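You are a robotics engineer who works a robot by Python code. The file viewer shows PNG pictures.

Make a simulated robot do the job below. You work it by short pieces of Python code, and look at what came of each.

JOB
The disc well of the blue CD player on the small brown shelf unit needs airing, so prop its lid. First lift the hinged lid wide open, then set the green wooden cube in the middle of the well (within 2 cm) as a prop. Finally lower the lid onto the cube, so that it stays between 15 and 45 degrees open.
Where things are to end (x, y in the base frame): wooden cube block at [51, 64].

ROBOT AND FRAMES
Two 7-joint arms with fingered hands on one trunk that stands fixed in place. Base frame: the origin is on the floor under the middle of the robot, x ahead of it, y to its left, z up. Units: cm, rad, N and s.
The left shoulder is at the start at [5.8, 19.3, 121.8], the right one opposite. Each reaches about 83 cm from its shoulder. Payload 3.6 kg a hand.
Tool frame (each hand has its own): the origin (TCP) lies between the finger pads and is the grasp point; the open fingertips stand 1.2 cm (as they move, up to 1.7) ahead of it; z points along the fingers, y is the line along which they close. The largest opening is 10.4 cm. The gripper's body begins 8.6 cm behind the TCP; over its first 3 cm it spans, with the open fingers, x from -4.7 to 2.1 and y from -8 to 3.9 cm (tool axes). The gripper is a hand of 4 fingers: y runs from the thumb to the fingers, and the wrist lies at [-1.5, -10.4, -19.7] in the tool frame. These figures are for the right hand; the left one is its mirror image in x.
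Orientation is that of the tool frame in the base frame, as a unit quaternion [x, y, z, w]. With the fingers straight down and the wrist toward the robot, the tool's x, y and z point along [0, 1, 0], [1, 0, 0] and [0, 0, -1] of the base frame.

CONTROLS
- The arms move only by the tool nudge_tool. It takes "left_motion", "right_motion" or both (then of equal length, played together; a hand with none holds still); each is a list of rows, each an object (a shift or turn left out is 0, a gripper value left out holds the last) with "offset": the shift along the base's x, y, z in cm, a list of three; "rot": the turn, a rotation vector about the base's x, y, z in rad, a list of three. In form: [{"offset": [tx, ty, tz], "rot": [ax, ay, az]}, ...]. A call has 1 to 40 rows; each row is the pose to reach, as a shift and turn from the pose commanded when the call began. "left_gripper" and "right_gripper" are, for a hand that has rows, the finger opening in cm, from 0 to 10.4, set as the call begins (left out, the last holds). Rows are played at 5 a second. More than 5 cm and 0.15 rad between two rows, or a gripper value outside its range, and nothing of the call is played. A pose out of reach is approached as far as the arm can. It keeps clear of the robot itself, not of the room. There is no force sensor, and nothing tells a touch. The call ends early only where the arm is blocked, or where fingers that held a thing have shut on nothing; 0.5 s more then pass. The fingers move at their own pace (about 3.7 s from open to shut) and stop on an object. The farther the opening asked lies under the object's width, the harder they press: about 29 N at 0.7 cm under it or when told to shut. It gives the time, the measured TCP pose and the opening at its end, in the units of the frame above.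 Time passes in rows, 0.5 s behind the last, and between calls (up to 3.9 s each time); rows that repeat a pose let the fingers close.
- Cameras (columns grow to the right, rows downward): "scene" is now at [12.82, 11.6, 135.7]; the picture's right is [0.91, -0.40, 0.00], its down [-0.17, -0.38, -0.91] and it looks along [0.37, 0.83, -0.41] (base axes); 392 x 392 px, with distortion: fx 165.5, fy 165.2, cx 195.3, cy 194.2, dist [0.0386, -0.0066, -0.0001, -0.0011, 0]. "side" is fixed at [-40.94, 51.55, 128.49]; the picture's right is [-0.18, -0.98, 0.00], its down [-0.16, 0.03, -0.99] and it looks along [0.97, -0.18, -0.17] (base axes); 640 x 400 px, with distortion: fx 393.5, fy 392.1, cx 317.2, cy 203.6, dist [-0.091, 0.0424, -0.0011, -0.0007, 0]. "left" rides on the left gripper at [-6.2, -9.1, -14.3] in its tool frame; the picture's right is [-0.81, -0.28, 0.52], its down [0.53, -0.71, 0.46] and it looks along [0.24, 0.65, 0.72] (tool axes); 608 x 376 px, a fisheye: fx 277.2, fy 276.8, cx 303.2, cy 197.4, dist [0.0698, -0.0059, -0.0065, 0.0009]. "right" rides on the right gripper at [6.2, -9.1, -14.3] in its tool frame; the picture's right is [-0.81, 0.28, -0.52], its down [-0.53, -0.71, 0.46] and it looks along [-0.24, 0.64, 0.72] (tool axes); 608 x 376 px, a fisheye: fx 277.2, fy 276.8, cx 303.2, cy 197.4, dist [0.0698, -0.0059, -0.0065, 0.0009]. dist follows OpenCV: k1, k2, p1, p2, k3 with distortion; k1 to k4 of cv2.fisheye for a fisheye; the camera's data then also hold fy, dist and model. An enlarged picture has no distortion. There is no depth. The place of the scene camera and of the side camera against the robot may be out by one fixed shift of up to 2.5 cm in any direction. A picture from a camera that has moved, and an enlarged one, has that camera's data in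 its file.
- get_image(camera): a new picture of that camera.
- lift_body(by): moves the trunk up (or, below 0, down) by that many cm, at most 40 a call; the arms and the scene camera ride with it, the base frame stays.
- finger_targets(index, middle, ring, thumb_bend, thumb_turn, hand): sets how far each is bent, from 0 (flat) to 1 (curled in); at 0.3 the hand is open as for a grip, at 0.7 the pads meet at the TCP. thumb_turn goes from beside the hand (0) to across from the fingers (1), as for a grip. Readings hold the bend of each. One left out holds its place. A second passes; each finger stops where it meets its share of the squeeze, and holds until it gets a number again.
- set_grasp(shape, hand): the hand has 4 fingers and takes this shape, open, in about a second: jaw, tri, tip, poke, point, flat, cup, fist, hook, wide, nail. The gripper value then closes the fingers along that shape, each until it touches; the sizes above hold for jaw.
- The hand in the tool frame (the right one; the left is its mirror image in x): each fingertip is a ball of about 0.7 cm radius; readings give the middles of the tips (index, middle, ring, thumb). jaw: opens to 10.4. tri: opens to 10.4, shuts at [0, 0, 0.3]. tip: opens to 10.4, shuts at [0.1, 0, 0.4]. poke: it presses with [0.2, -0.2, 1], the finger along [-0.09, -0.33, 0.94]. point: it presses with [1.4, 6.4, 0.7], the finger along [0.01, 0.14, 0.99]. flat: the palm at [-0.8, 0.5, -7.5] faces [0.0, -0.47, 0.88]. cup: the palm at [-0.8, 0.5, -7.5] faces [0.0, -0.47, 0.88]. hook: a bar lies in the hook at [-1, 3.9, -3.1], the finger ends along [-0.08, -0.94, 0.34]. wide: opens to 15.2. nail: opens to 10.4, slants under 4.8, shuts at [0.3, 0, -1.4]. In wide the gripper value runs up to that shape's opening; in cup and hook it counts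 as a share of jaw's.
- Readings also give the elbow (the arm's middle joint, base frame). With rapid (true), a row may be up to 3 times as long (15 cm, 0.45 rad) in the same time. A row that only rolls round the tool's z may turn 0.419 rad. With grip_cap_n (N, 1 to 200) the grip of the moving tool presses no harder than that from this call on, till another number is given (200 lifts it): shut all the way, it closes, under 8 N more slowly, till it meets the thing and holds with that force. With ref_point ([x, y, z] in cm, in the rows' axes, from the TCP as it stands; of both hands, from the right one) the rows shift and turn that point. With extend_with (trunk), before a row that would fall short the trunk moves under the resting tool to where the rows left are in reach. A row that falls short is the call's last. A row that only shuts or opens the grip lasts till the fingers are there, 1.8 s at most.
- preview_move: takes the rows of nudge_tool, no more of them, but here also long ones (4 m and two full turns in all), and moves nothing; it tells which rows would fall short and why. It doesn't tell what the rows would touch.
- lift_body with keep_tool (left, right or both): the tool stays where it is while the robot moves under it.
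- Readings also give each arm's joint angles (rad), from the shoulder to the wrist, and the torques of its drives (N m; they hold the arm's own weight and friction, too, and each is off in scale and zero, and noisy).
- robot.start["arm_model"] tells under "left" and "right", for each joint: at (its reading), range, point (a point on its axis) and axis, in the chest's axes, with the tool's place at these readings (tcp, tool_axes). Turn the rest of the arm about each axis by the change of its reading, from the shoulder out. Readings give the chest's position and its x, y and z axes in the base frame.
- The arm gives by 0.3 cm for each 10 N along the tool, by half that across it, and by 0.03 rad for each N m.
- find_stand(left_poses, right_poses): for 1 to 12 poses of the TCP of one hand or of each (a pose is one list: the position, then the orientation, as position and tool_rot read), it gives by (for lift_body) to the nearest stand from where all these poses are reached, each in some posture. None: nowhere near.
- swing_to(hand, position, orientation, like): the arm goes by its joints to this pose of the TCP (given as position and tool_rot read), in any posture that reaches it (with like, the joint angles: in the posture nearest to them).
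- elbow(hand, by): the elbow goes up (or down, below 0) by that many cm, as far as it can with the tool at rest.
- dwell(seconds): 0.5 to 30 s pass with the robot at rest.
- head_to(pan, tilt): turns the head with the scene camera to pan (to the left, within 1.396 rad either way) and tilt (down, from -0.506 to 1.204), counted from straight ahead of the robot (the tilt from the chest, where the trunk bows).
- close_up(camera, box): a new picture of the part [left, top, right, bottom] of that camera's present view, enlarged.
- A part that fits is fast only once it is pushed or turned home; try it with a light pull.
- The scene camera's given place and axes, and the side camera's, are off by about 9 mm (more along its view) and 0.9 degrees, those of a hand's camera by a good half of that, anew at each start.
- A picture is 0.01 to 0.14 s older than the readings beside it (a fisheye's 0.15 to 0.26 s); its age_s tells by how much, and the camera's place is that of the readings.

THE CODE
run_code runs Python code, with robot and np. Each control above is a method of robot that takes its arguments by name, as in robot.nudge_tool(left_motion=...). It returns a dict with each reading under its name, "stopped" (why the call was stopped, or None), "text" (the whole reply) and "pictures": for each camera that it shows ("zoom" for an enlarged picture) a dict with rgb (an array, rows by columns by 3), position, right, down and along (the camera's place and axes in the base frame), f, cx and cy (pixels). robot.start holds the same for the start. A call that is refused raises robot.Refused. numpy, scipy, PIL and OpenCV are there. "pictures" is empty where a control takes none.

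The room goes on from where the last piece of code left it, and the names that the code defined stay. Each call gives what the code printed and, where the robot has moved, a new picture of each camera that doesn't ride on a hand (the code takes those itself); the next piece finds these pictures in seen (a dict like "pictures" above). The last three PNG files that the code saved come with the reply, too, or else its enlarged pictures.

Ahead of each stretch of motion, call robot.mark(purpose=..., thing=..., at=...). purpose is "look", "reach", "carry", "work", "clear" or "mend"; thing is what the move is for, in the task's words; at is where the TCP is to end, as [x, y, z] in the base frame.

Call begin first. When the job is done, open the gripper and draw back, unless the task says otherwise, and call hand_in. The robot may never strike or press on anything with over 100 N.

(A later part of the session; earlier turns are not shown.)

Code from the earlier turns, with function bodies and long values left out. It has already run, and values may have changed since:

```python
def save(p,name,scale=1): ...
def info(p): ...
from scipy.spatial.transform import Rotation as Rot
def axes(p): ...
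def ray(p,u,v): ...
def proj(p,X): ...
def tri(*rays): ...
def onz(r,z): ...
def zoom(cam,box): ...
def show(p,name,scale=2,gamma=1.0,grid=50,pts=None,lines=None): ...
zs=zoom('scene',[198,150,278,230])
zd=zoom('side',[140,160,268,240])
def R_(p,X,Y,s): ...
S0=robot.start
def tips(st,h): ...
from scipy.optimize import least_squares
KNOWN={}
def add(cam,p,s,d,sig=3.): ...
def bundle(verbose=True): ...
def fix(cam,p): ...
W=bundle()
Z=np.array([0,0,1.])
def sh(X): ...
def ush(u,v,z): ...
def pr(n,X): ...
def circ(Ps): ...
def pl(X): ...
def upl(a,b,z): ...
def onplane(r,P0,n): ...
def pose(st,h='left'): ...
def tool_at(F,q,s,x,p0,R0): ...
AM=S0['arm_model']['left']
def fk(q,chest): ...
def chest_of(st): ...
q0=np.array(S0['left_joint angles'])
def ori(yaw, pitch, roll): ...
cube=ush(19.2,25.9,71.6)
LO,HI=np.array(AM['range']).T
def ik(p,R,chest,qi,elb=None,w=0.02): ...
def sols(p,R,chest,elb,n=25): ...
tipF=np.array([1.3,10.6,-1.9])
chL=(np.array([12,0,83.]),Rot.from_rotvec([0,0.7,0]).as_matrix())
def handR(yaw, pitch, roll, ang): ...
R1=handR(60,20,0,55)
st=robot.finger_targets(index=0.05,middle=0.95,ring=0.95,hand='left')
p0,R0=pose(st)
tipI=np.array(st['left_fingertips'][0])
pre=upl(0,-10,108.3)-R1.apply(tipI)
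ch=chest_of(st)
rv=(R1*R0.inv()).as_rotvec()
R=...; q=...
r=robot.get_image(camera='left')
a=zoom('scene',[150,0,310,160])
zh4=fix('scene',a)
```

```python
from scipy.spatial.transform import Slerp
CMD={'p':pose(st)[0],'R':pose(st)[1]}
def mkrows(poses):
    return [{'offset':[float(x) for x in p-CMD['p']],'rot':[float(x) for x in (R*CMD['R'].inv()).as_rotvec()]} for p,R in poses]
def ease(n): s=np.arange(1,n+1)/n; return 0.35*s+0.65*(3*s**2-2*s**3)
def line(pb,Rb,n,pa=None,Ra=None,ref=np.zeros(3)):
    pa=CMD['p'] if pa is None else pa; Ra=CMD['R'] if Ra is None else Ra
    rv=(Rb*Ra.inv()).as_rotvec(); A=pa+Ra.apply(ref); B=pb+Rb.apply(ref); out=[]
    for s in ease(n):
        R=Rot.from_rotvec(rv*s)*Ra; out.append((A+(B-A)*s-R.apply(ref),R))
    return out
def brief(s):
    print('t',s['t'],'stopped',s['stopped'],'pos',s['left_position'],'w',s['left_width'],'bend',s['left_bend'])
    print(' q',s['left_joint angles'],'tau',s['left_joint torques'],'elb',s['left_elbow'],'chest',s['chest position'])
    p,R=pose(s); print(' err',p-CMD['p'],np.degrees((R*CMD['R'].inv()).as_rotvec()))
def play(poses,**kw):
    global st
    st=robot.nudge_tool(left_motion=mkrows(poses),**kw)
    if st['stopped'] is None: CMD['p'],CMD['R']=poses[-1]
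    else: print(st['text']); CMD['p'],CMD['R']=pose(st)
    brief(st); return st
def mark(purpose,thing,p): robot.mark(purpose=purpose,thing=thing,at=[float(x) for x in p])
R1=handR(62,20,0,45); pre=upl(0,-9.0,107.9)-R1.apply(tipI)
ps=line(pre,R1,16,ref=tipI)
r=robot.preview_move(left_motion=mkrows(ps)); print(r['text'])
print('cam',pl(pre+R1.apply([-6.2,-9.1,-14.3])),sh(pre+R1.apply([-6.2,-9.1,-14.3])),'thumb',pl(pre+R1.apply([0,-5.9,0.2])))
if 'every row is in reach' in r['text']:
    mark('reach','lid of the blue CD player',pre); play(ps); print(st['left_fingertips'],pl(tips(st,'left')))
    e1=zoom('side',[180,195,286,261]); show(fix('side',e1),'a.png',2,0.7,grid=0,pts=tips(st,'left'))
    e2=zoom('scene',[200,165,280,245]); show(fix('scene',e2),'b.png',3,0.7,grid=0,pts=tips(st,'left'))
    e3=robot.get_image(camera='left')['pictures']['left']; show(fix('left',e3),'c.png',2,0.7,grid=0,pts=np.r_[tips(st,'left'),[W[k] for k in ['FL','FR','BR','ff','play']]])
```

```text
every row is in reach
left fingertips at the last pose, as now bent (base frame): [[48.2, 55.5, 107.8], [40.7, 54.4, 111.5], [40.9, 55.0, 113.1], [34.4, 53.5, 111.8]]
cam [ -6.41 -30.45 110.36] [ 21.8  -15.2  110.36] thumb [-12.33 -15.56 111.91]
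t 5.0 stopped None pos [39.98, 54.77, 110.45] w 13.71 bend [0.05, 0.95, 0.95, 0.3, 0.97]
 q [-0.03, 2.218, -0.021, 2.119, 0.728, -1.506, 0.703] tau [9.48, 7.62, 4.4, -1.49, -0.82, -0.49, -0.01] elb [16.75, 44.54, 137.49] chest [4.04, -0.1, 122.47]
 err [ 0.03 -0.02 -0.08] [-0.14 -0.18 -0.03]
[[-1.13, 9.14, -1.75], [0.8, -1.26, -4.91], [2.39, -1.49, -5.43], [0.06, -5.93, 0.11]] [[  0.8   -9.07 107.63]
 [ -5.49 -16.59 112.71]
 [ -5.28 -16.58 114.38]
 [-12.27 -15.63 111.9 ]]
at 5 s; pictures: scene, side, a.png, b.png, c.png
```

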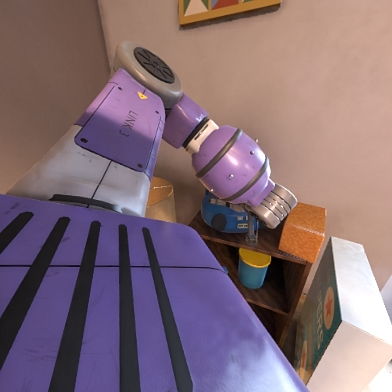

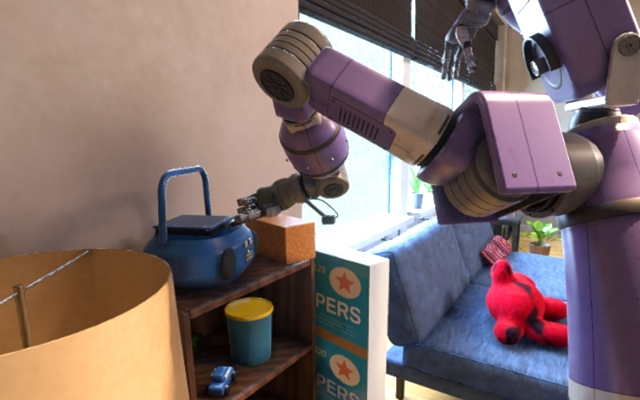

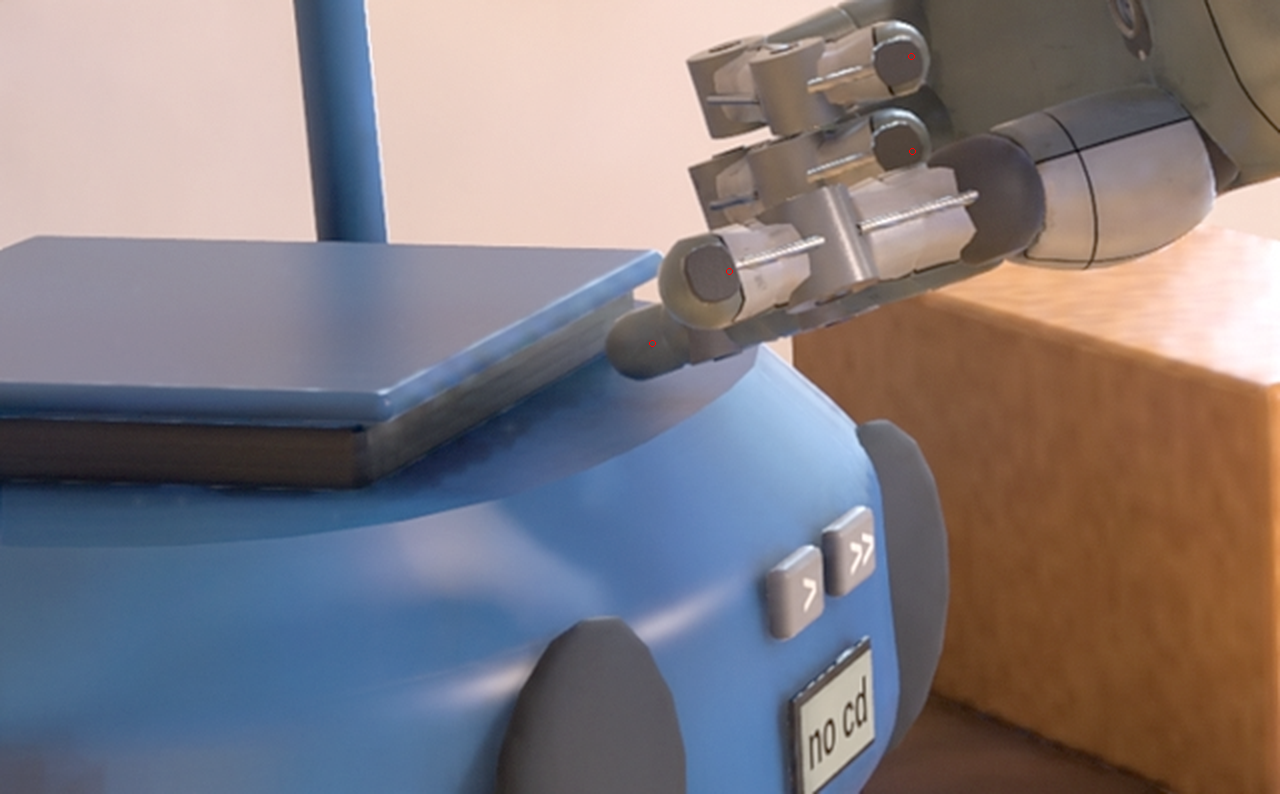

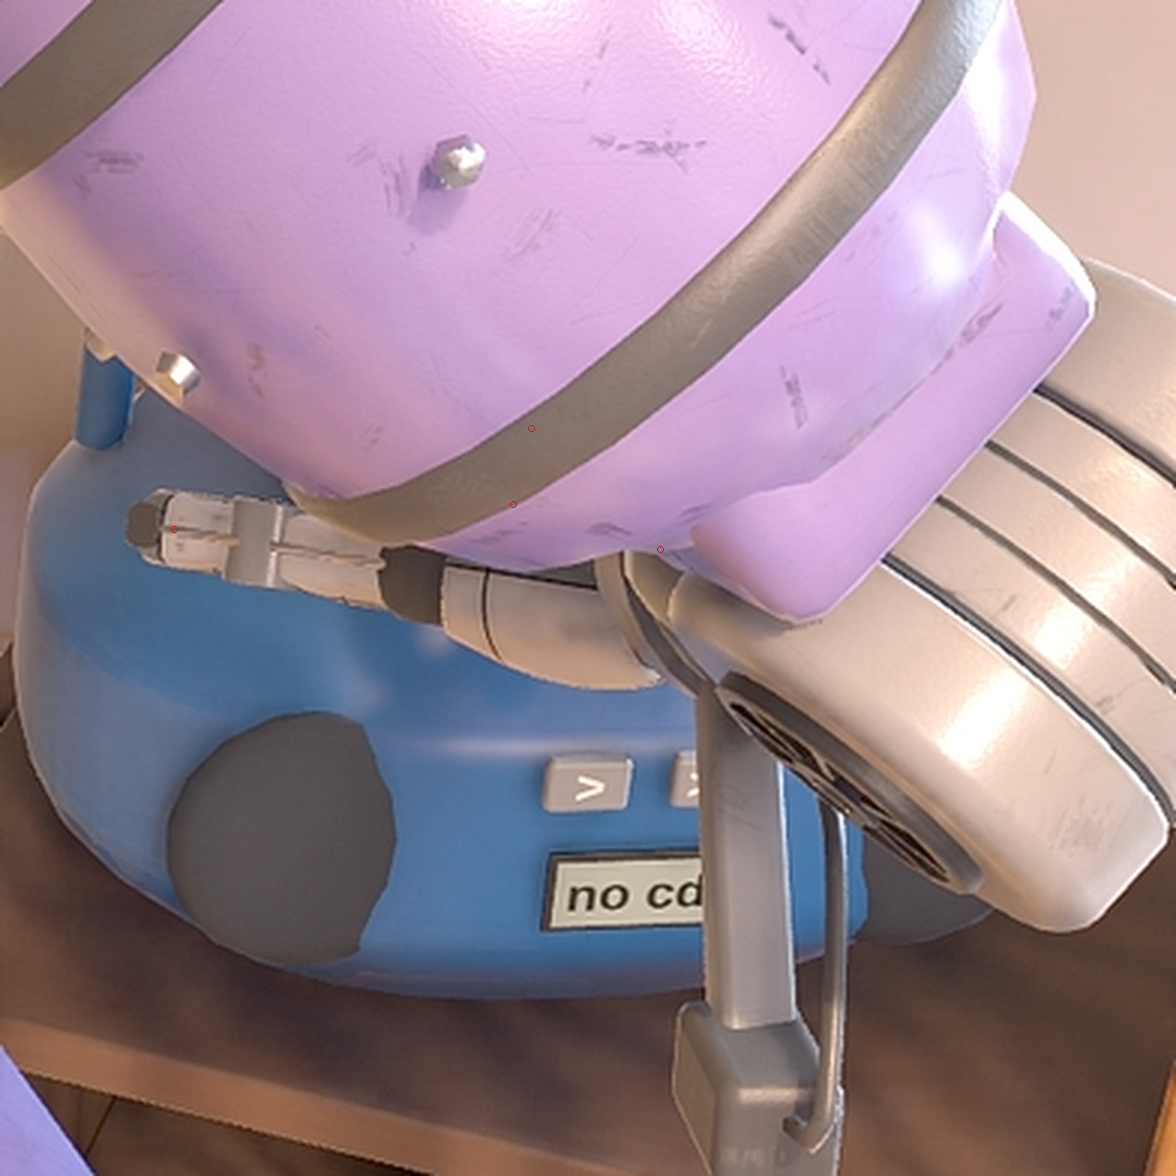

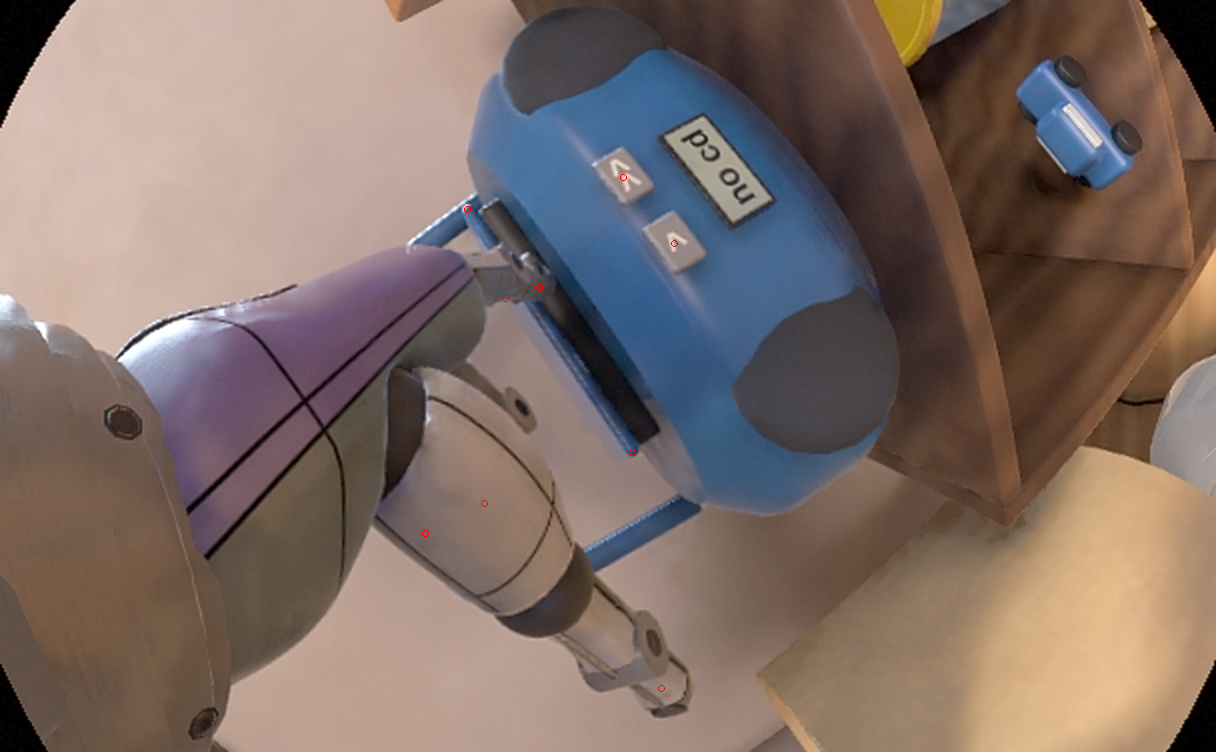

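```python
st1=st; t1=tips(st,'left')
for i in range(4): KNOWN['M%d'%i]=t1[i]
add('side',e1,2,{'M0':(641,343),'M3':(706,283),'M1':(898,143),'M2':(896,56)},sig=4)
add('left',e3,2,{'ff':(622,176),'play':(674,243),'disp':(717,171),'FR':(466,209),'FL':(630,452),'wheel2':(1070,71),'wheel1':(1126,137),'topL':(1003,503),'rimFLbot':(658,434),'rimFRbot':(497,199),'M0':(535,285)},sig=2)
W=bundle(False)
PU=(W['BR']-W['BL']+W['FR']-W['FL']); PU[2]=0; PU/=np.linalg.norm(PU); PV=np.cross(Z,PU)
PC=(W['BL']+W['BR']+W['FR']+W['FL'])/4; PO=np.array([*PC[:2],0]); print(PC,PU)
for k in ['BL','BR','FR','FL','rimFLbot','rimFRbot','M0','M3']: print(k,pl(W[k]))
print('read',pl(t1))
for k in ['topL','topR','midR','wheel1','wheel2']: print(k,W[k],sh(W[k]))
g1=zoom('side',[250,120,370,235]); G1=fix('side',g1)
p,R=pose(st); q=np.array(st['left_joint angles']); f_=fk(q,chest_of(st)); wr=f_[2][5]; ax5=-f_[3][4]; print(wr,p+R.apply([1.5,-10.4,-19.7]),ax5,f_[3][5])
mk=np.array([wr-ax5*d for d in (0,5,10,15,20,25)]+[p+R.apply([-6.2,-9.1,-14.3]),f_[2][6]])
show(G1,'a.png',2,0.7,grid=0,pts=mk); print('px/cm',2*G1['f']/((wr-G1['position'])@G1['along']))
g2=zoom('scene',[150,90,320,260]); G2=fix('scene',g2); show(G2,'b.png',3,0.7,grid=0,pts=mk); print('px/cm',[3*G2['f']/((m-G2['position'])@G2['along']) for m in mk])
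g3=zoom('left',[220,90,340,240]); show(fix('left',g3),'c.png',2,0.7,grid=0,pts=t1)
```

```text
scene [-0.37  0.1   0.37] [ 0.01 -0.2   0.02] [-0.89  1.98 -1.  ]
side [-0.02  0.24 -0.13] [-0.2  -0.14  0.58] [-0.67  0.21 -0.89]
left [0.04 0.07 0.06] [ 0.08  0.3  -0.1 ] [-0.  0. -0.]
right [-0.09  0.15 -0.17] [ 0.1  -0.23 -0.07] [-0.  0.  0.]
[ 51.07  63.69 108.16] [ 0.94 -0.34  0.  ]
BL [ -6.63   6.94 108.21]
BR [  6.7    6.88 108.15]
FR [  6.63  -6.88 108.09]
FL [ -6.7   -6.94 108.2 ]
rimFLbot [ -6.66  -6.53 106.72]
rimFRbot [  6.45  -6.35 106.52]
M0 [  0.94  -8.78 107.67]
M3 [-12.26 -15.25 111.81]
read [[  0.86  -8.77 107.63]
 [ -5.43 -16.29 112.71]
 [ -5.23 -16.27 114.38]
 [-12.21 -15.32 111.9 ]]
topL [30.24 63.34 94.94] [ 0.21 -0.19 94.94]
topR [57.9  35.54 94.98] [39.43 -0.29 94.98]
midR [57.89 35.63 69.8 ] [39.36 -0.23 69.8 ]
wheel1 [38.99 57.93 71.25] [10.22  2.17 71.25]
wheel2 [44.44 56.52 71.2 ] [15.07  5.02 71.2 ]
[ 36.71  34.42 119.04] [ 36.6   34.5  119.18] [ 0.63 -0.4  -0.66] [-0.73 -0.01 -0.69]
px/cm 33.4288848910016
px/cm [np.float64(35.59307104398704), np.float64(36.516370490324974), np.float64(37.48884717829583), np.float64(38.51453755826709), np.float64(39.59793225393346), np.float64(40.74404178953441), np.float64(30.478914029101748), np.float64(30.461405011224446)]
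at 5 s; pictures: a.png, b.png, c.png
```

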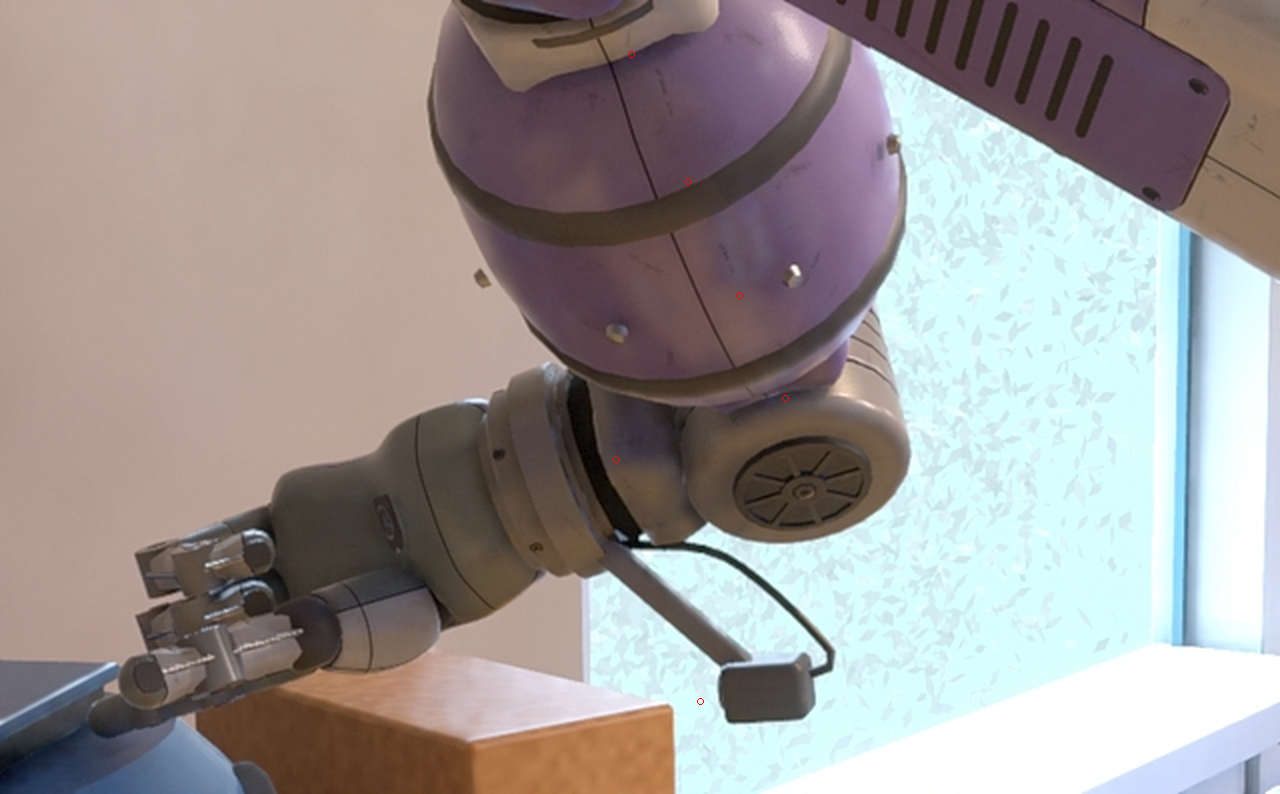

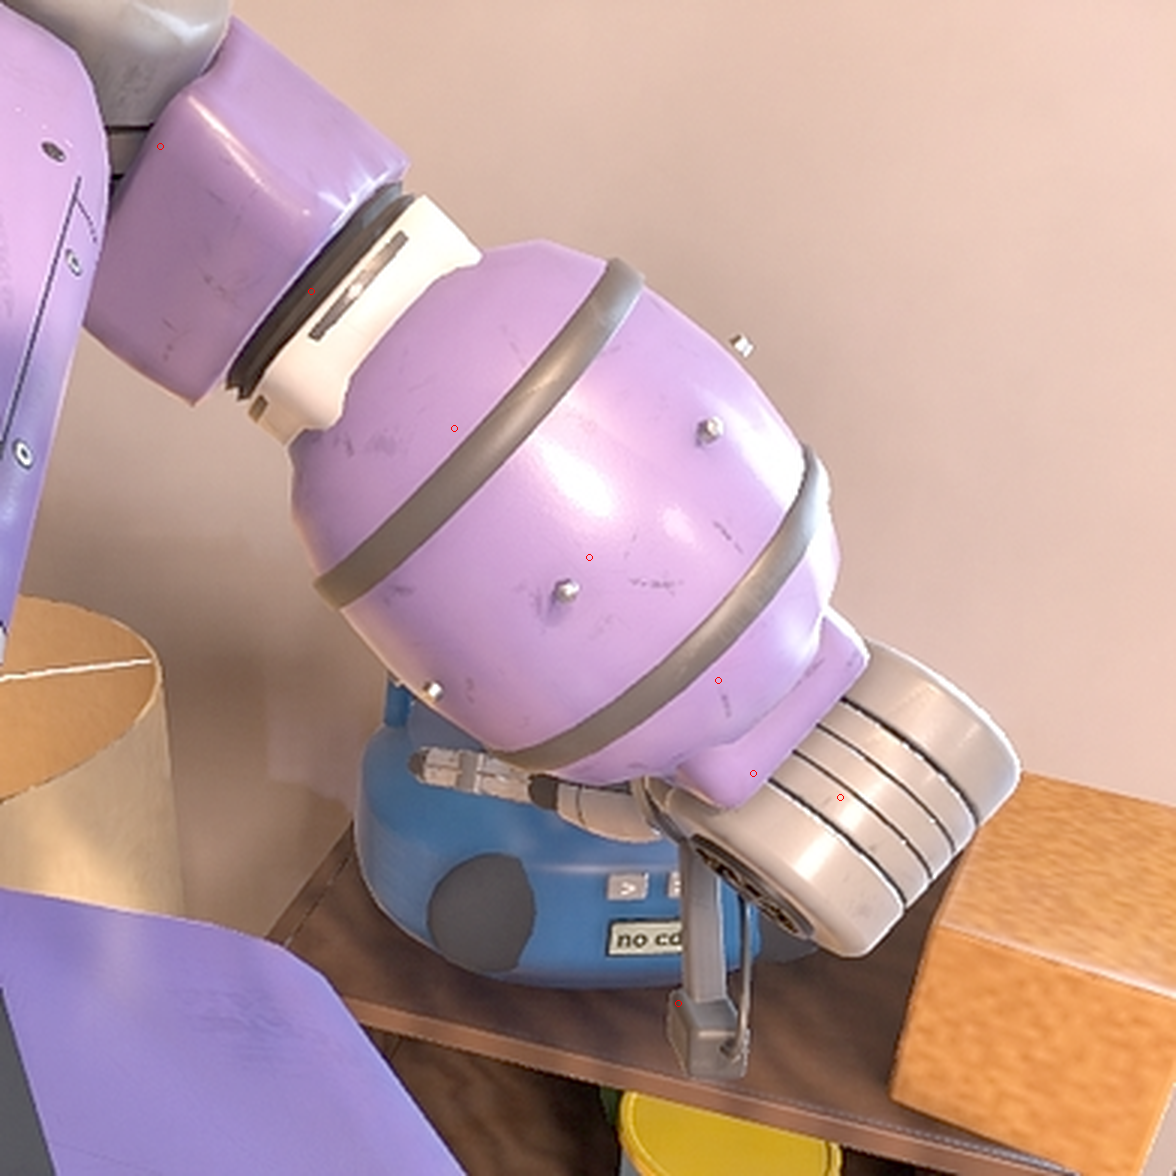

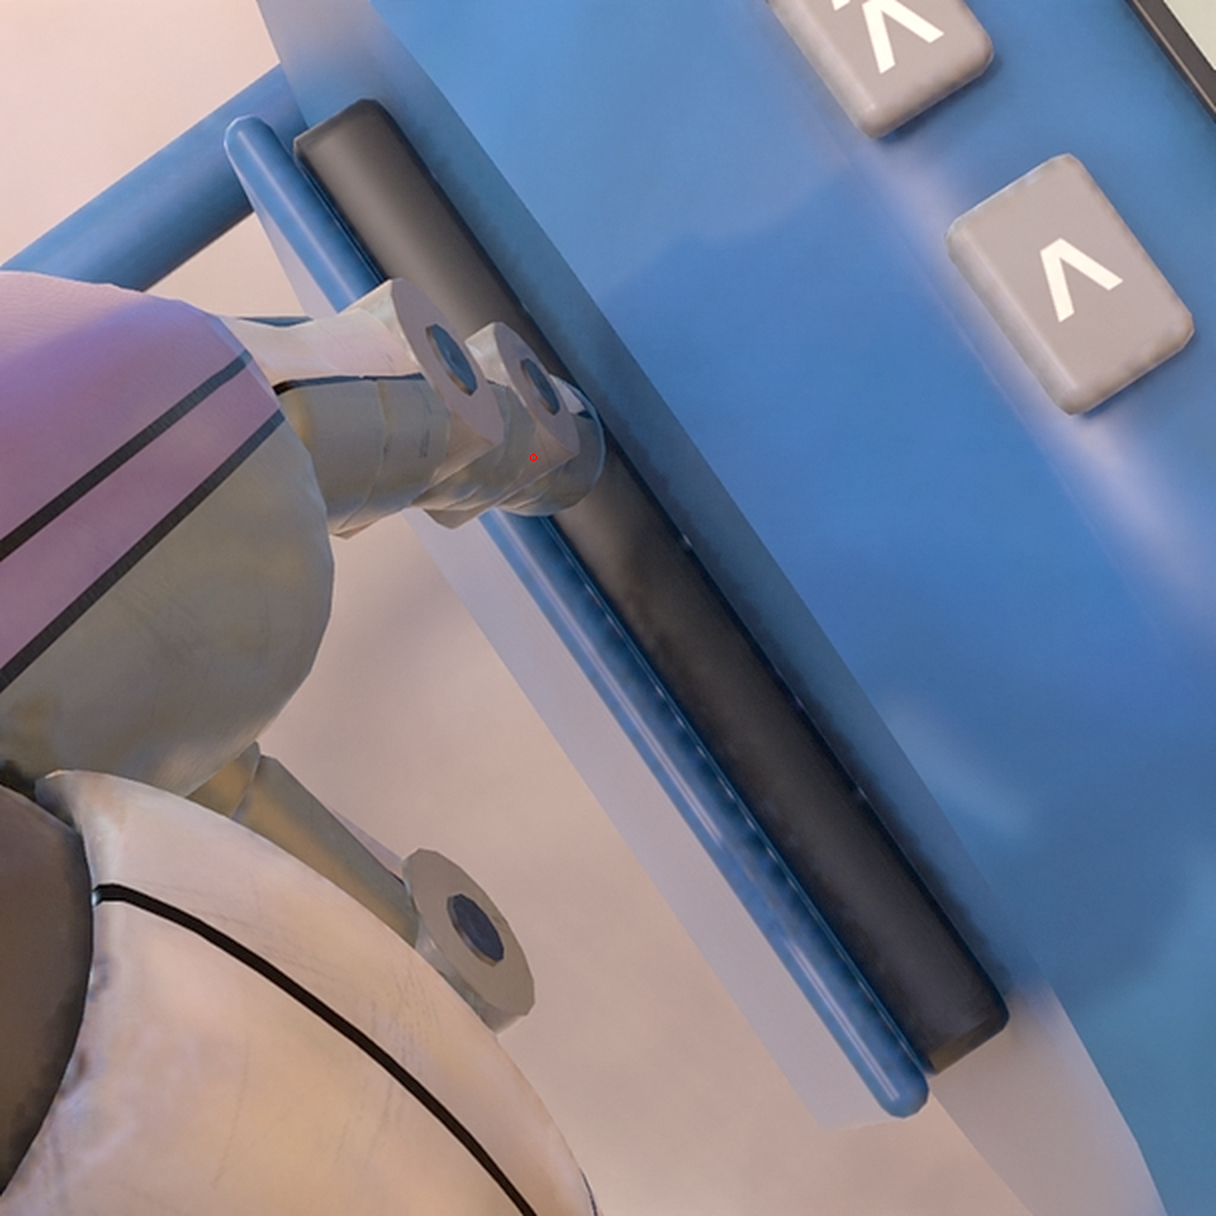

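```python
tipI=np.array([-1.12,9.15,-1.76])
print('cmd tip',pl(CMD['p']+CMD['R'].apply(tipI)))
HB,HZ=6.8,108.0
def lidpt(a,th,r,n):
    t=np.radians(th); return upl(a,HB-r*np.cos(t)+n*np.sin(t),HZ+r*np.sin(t)+n*np.cos(t))
def tp(X,R): return (X-R.apply(tipI),R)
dz=np.array([0,0,0.04])
ps=[tp(upl(0.8,-8.3,107.45)+dz,R1),tp(upl(0.8,-7.8,107.35)+dz,R1),tp(upl(0.8,-7.55,107.35)+dz,R1),tp(upl(0.8,-7.38,107.38)+dz,R1)]
for th,r,n in [(1,14.12,-.65),(2.5,14.08,-.68),(5,14.0,-.72),(8,13.9,-.76),(12,13.7,-.82),(16,13.45,-.85),(20,13.15,-.85),(24,12.85,-.85),(27,12.6,-.85)]:
    ps.append(tp(lidpt(0.8,th,r,n)+dz,handR(62,20-12*th/55,0,45)))
r=robot.preview_move(left_motion=mkrows(ps)); print(r['text'])
mark('work','lid of the blue CD player',ps[-1][0]); play(ps); print(pl(tips(st,'left')))
e1=zoom('side',[140,160,268,240]); show(fix('side',e1),'a.png',2,0.7,grid=0,pts=np.r_[tips(st,'left'),[W['rimFLbot'],W['rimFRbot']]])
```

```text
cmd tip [  0.82  -8.76 107.69]
every row is in reach
left fingertips at the last pose, as now bent (base frame): [[50.2, 58.8, 113.0], [41.6, 53.6, 117.2], [41.8, 53.4, 118.8], [35.4, 56.8, 116.3]]
t 8.1 stopped None pos [41.02, 58.3, 115.23] w 13.87 bend [0.04, 0.95, 0.95, 0.3, 0.97]
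 q [0.08, 2.231, -0.093, 2.042, 0.674, -1.464, 0.616] tau [9.03, 7.67, 4.41, -1.66, -1.1, -0.53, 0.07] elb [14.73, 43.88, 138.92] chest [4.05, -0.1, 122.47]
 err [-0.11  0.03 -0.13] [-0.17  0.22  0.14]
[[  0.8   -5.   112.37]
 [ -5.65 -12.81 117.08]
 [ -5.46 -12.96 118.75]
 [-12.43 -11.79 116.32]]
at 8 s; pictures: scene, side, a.png
```

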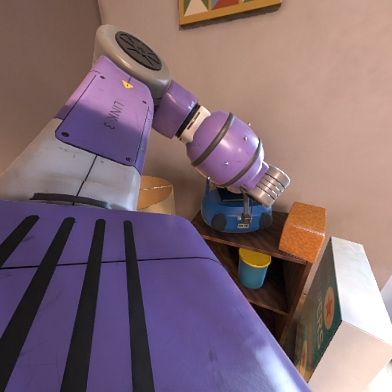

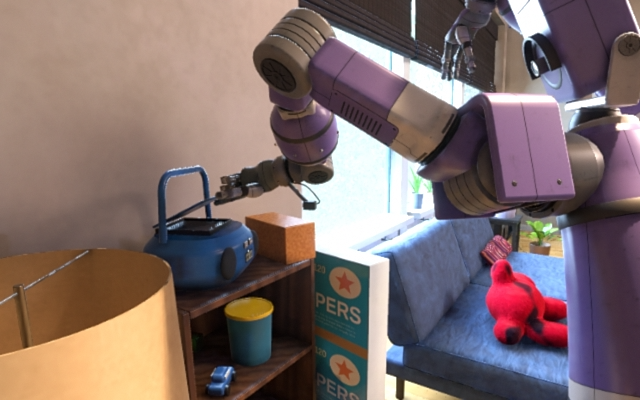

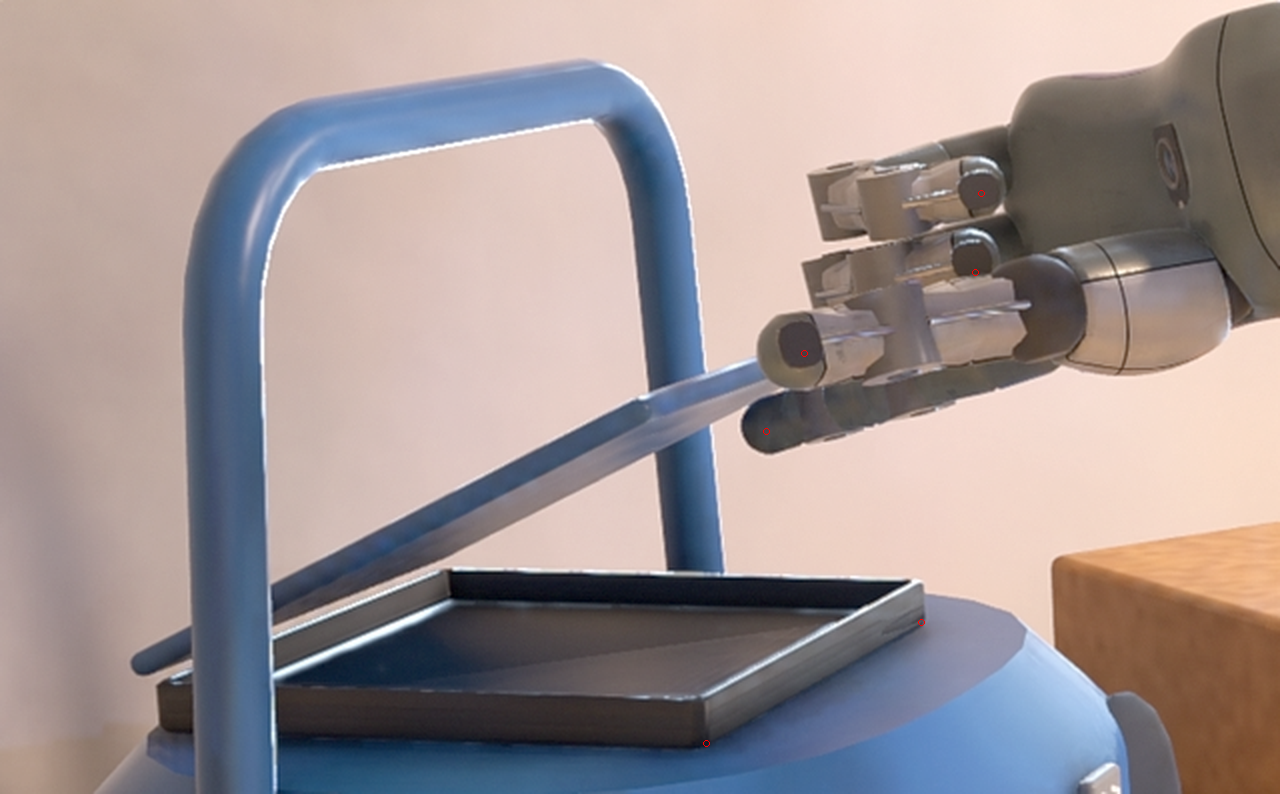

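```python
F=fix('side',e1)
def sidept(F,q,a=-6.7,s=2): return pl(onplane(R_(F,*q,s),upl(a,0,0),PU))
h=sidept(F,(141,664)); e=sidept(F,(640,410)); print(h,e,np.degrees(np.arctan2(e[2]-h[2],h[1]-e[1])),np.linalg.norm(e-h))
Fs,Fd=fix('scene',zs),fix('side',zd)
print('hL top',pl(tri(R_(Fs,330,163,3),R_(Fd,310,135,2))[0]),'hR top',pl(tri(R_(Fs,825,158,3),R_(Fd,592,90,2))[0]))
HB,HZ=6.85,108.15
ps=[]
for th,r,pt in [(29,12.5,13.5),(33,12.1,12.5),(38,11.5,11),(43,10.9,10),(48,10.3,9),(52,9.8,8.3),(55,9.5,8)]:
    ps.append(tp(lidpt(0.8,th,r,-1.05)+dz,handR(62,pt,0,45)))
r=robot.preview_move(left_motion=mkrows(ps)); print(r['text'])
mark('work','lid of the blue CD player',ps[-1][0]); play(ps); print(pl(tips(st,'left')))
e1=zoom('side',[140,160,268,240]); show(fix('side',e1),'a.png',2,0.7,grid=0,pts=np.r_[tips(st,'left'),[W['rimFLbot'],W['rimFRbot']]])
e3=robot.get_image(camera='left')['pictures']['left']; show(fix('left',e3),'c.png',2,0.7,grid=0)
```

```text
[ -6.7    6.81 108.16] [ -6.7   -5.47 114.13] 25.940794753105706 13.65690982017123
hL top [ -6.53   1.87 120.06] hR top [  6.57   1.71 119.98]
every row is in reach
left fingertips at the last pose, as now bent (base frame): [[52.1, 63.8, 114.8], [43.2, 58.2, 118.6], [43.3, 57.9, 120.2], [37.1, 61.6, 117.7]]
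t 10.0 stopped None pos [42.7, 63.18, 117.08] w 14.55 bend [0.0, 0.95, 0.95, 0.3, 0.97]
 q [0.038, 2.218, -0.133, 1.888, 0.553, -1.388, 0.623] tau [10.34, 8.59, 4.24, -1.87, -1.24, -0.51, 0.07] elb [15.11, 44.46, 138.05] chest [3.92, -0.03, 122.62]
 err [-0.13  0.07 -0.13] [-0.17  0.1   0.12]
[[  1.85   0.25 116.22]
 [ -5.75  -7.83 118.49]
 [ -5.59  -8.15 120.14]
 [-12.51  -6.72 117.73]]
at 10 s; pictures: scene, side, a.png, c.png
```

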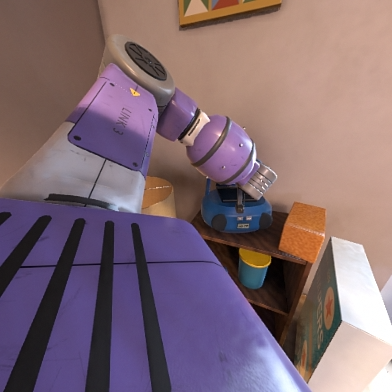

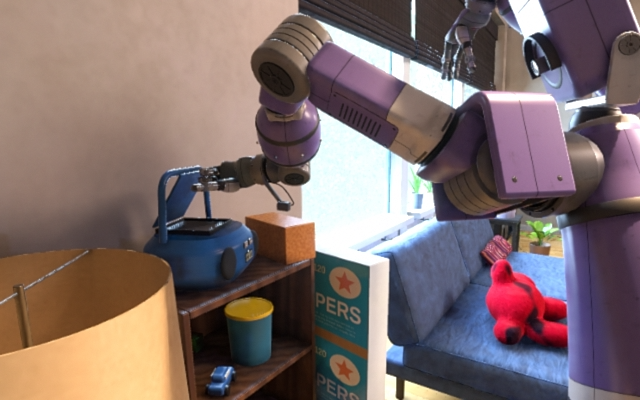

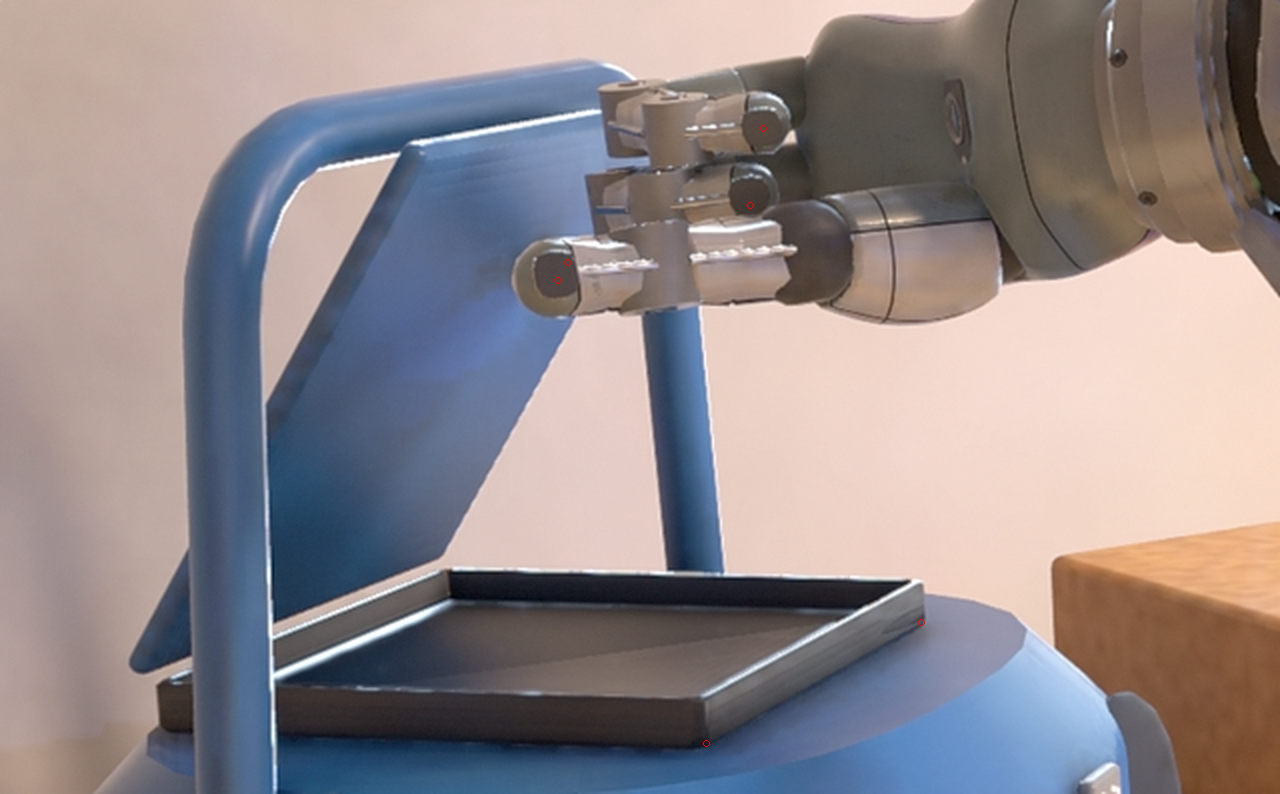

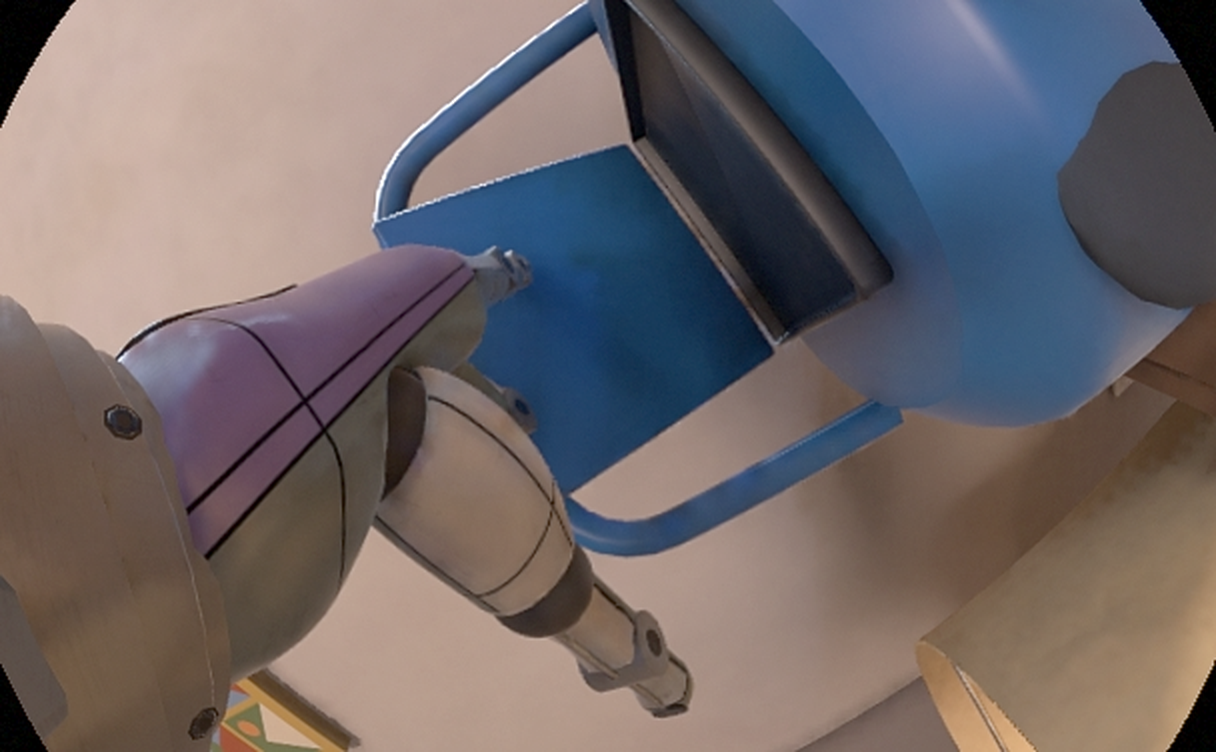

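```python
def lidang(F,q,s=2):
    e=sidept(F,q,s=s); return np.degrees(np.arctan2(e[2]-108.16,6.81-e[1])),np.hypot(e[2]-108.16,6.81-e[1]),e
print(lidang(fix('side',e1),(412,152)))
print(st['left_fingertips'])
print('handle',np.degrees(np.arctan2(120.02-108.16,6.81-1.8)),np.hypot(120.02-108.16,6.81-1.8))
e2=zoom('side',[155,160,235,210]); show(fix('side',e2),'a.png',2,0.7,grid=0)
g3=zoom('left',[170,60,330,220]); show(fix('left',g3),'b.png',2,0.6,grid=0,pts=tips(st,'left'))
g3=zoom('left',[250,200,400,320]); show(fix('left',g3),'c.png',2,0.6,grid=0,pts=tips(st,'left'))
```

```text
(np.float64(57.37090158690506), np.float64(13.707924788671972), array([ -6.7 ,  -0.58, 119.7 ]))
[[-0.16, 9.83, -2.84], [0.8, -1.26, -4.91], [2.39, -1.49, -5.43], [0.06, -5.93, 0.11]]
handle 67.09942666160985 12.87476990085648
at 10 s; pictures: a.png, b.png, c.png
```

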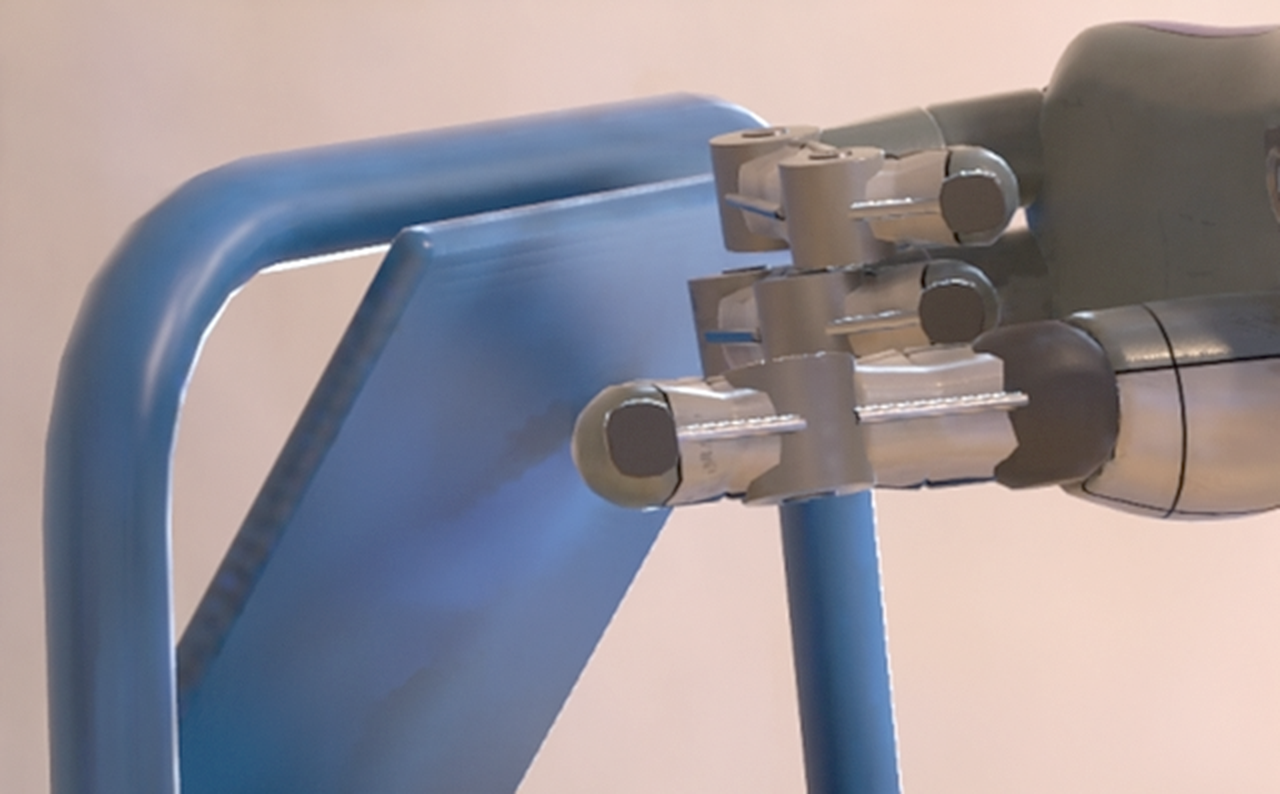

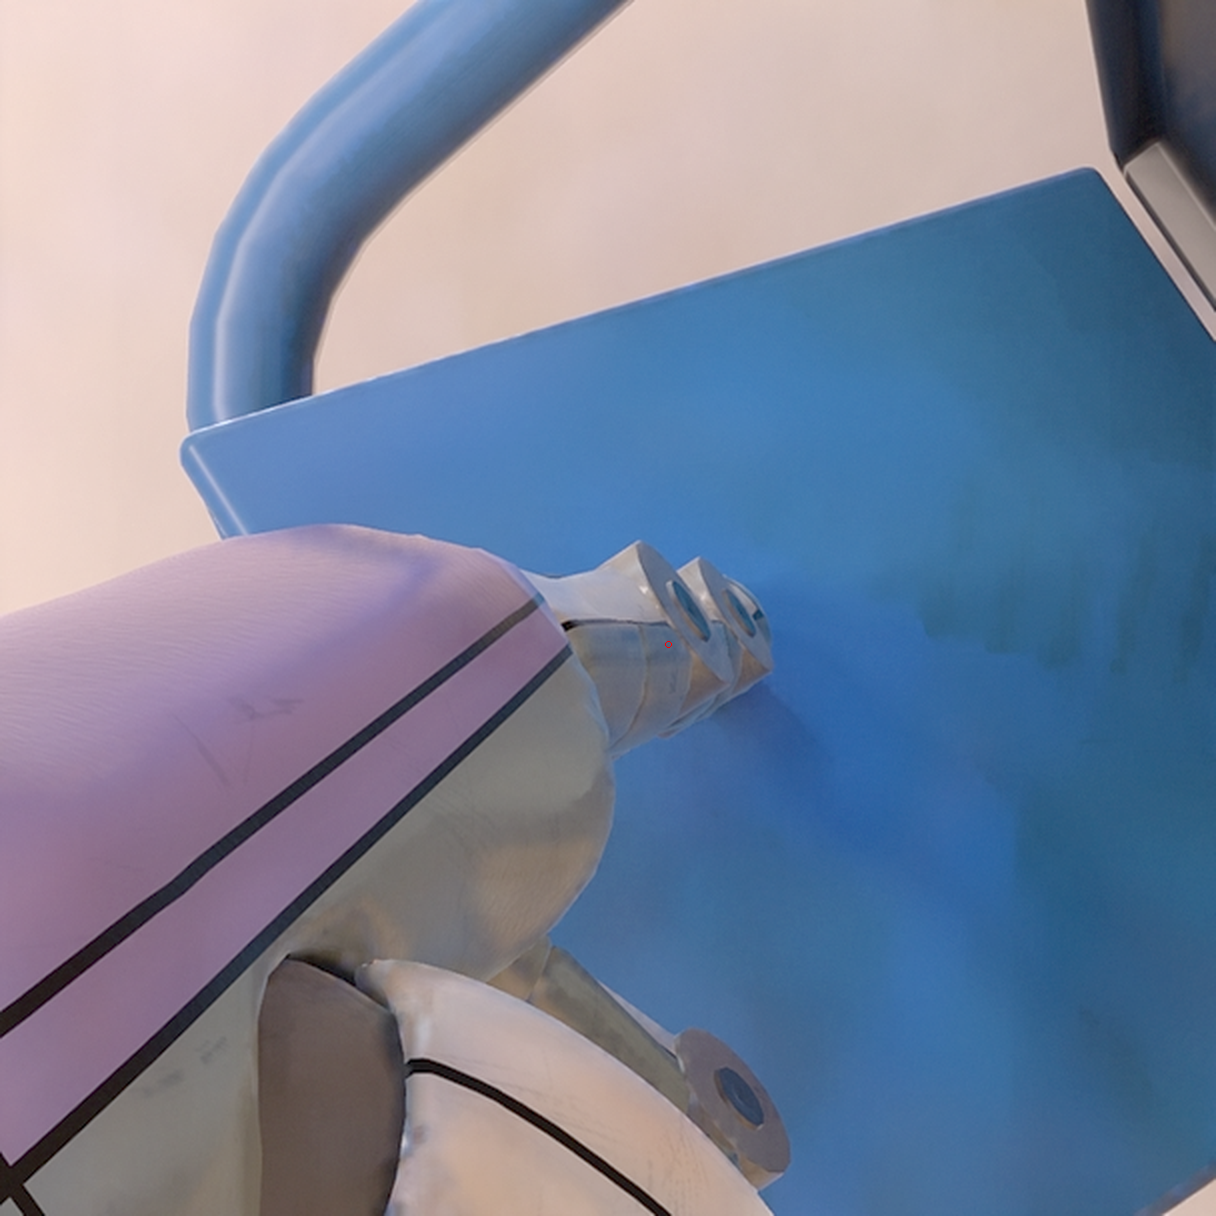

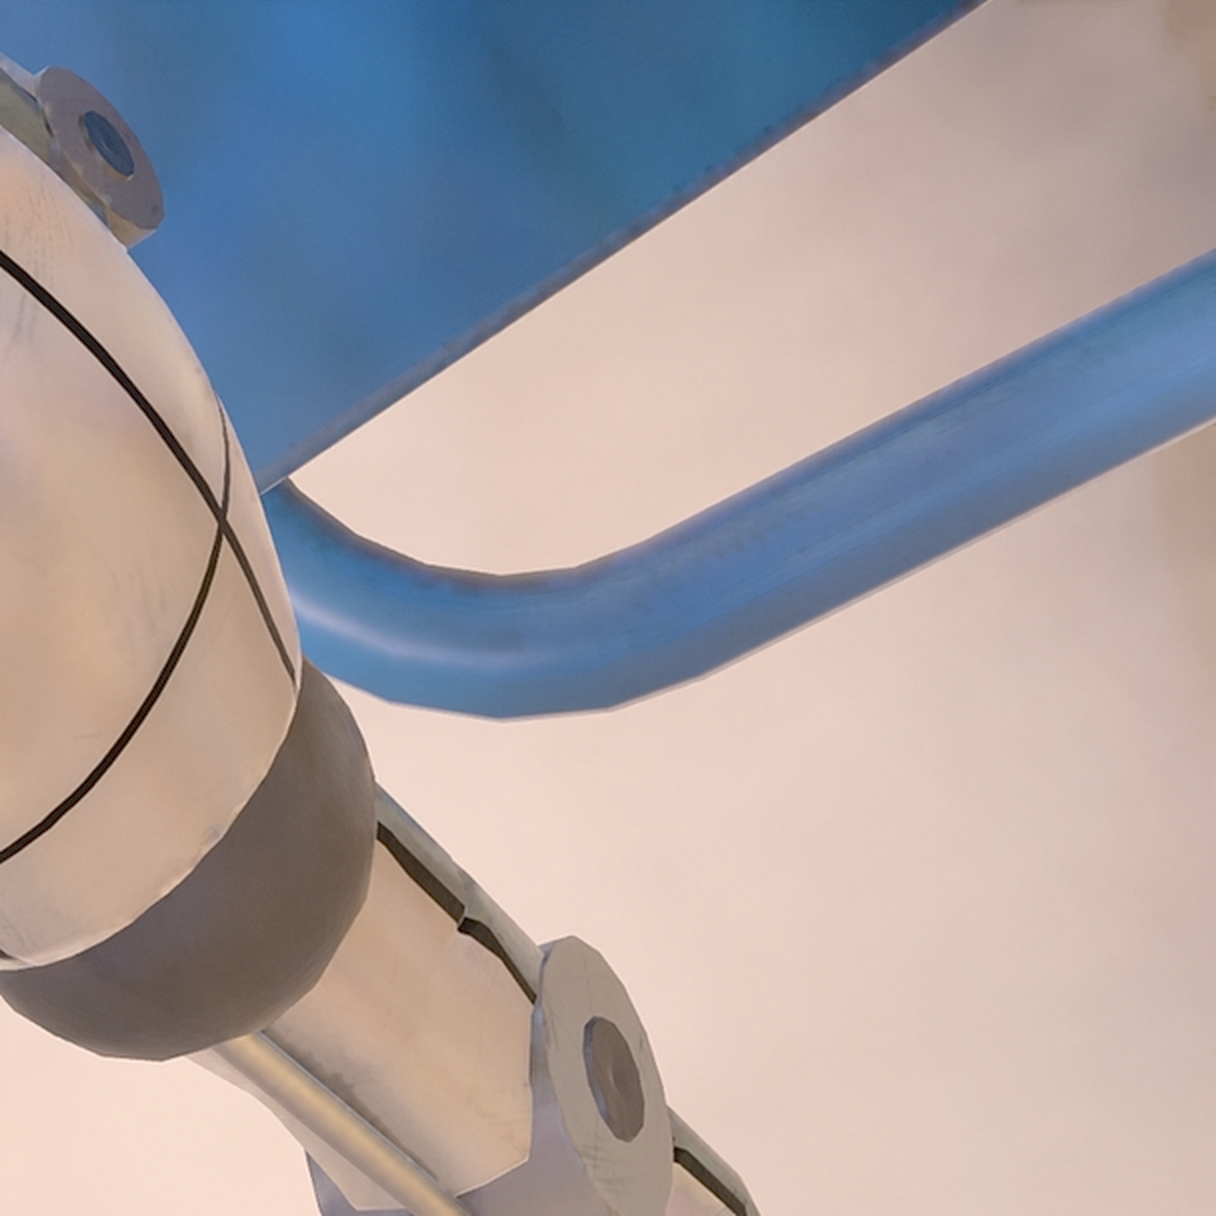

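```python
def arc_shift(X,dth):
    x=pl(X); b,z=x[1]-6.81,x[2]-108.16; t=np.radians(dth)
    return (b*np.cos(t)+z*np.sin(t)-b)*PV+(-b*np.sin(t)+z*np.cos(t)-z)*Z
X=tips(st,'left')[0]
ps=[(CMD['p']+arc_shift(X,d)+PU*0.04*d,CMD['R']) for d in (2,4.2,6.2,8)]
mark('work','lid of the blue CD player',ps[-1][0]); play(ps); print(pl(tips(st,'left')),st['left_fingertips'][0])
e1=zoom('side',[140,160,268,240]); show(fix('side',e1),'a.png',2,0.7,grid=0,pts=np.r_[tips(st,'left'),[W['rimFLbot'],W['rimFRbot']]])
g3=zoom('left',[170,60,330,220]); show(fix('left',g3),'b.png',2,0.6,grid=0,pts=tips(st,'left'))
```

```text
t 11.3 stopped None pos [43.58, 64.08, 117.88] w 13.72 bend [0.05, 0.95, 0.95, 0.3, 0.97]
 q [0.035, 2.22, -0.12, 1.84, 0.564, -1.349, 0.592] tau [9.93, 9.24, 4.63, -2.65, -1.33, -0.48, 0.07] elb [15.45, 44.26, 137.9] chest [3.9, -0.03, 122.62]
 err [ 0.04 -0.04 -0.16] [-0.13  0.15 -0.06]
[[  1.15   1.69 116.13]
 [ -5.23  -6.69 119.29]
 [ -5.07  -7.01 120.94]
 [-11.99  -5.56 118.53]] [-1.01, 9.12, -1.75]
at 11 s; pictures: scene, side, a.png, b.png
```

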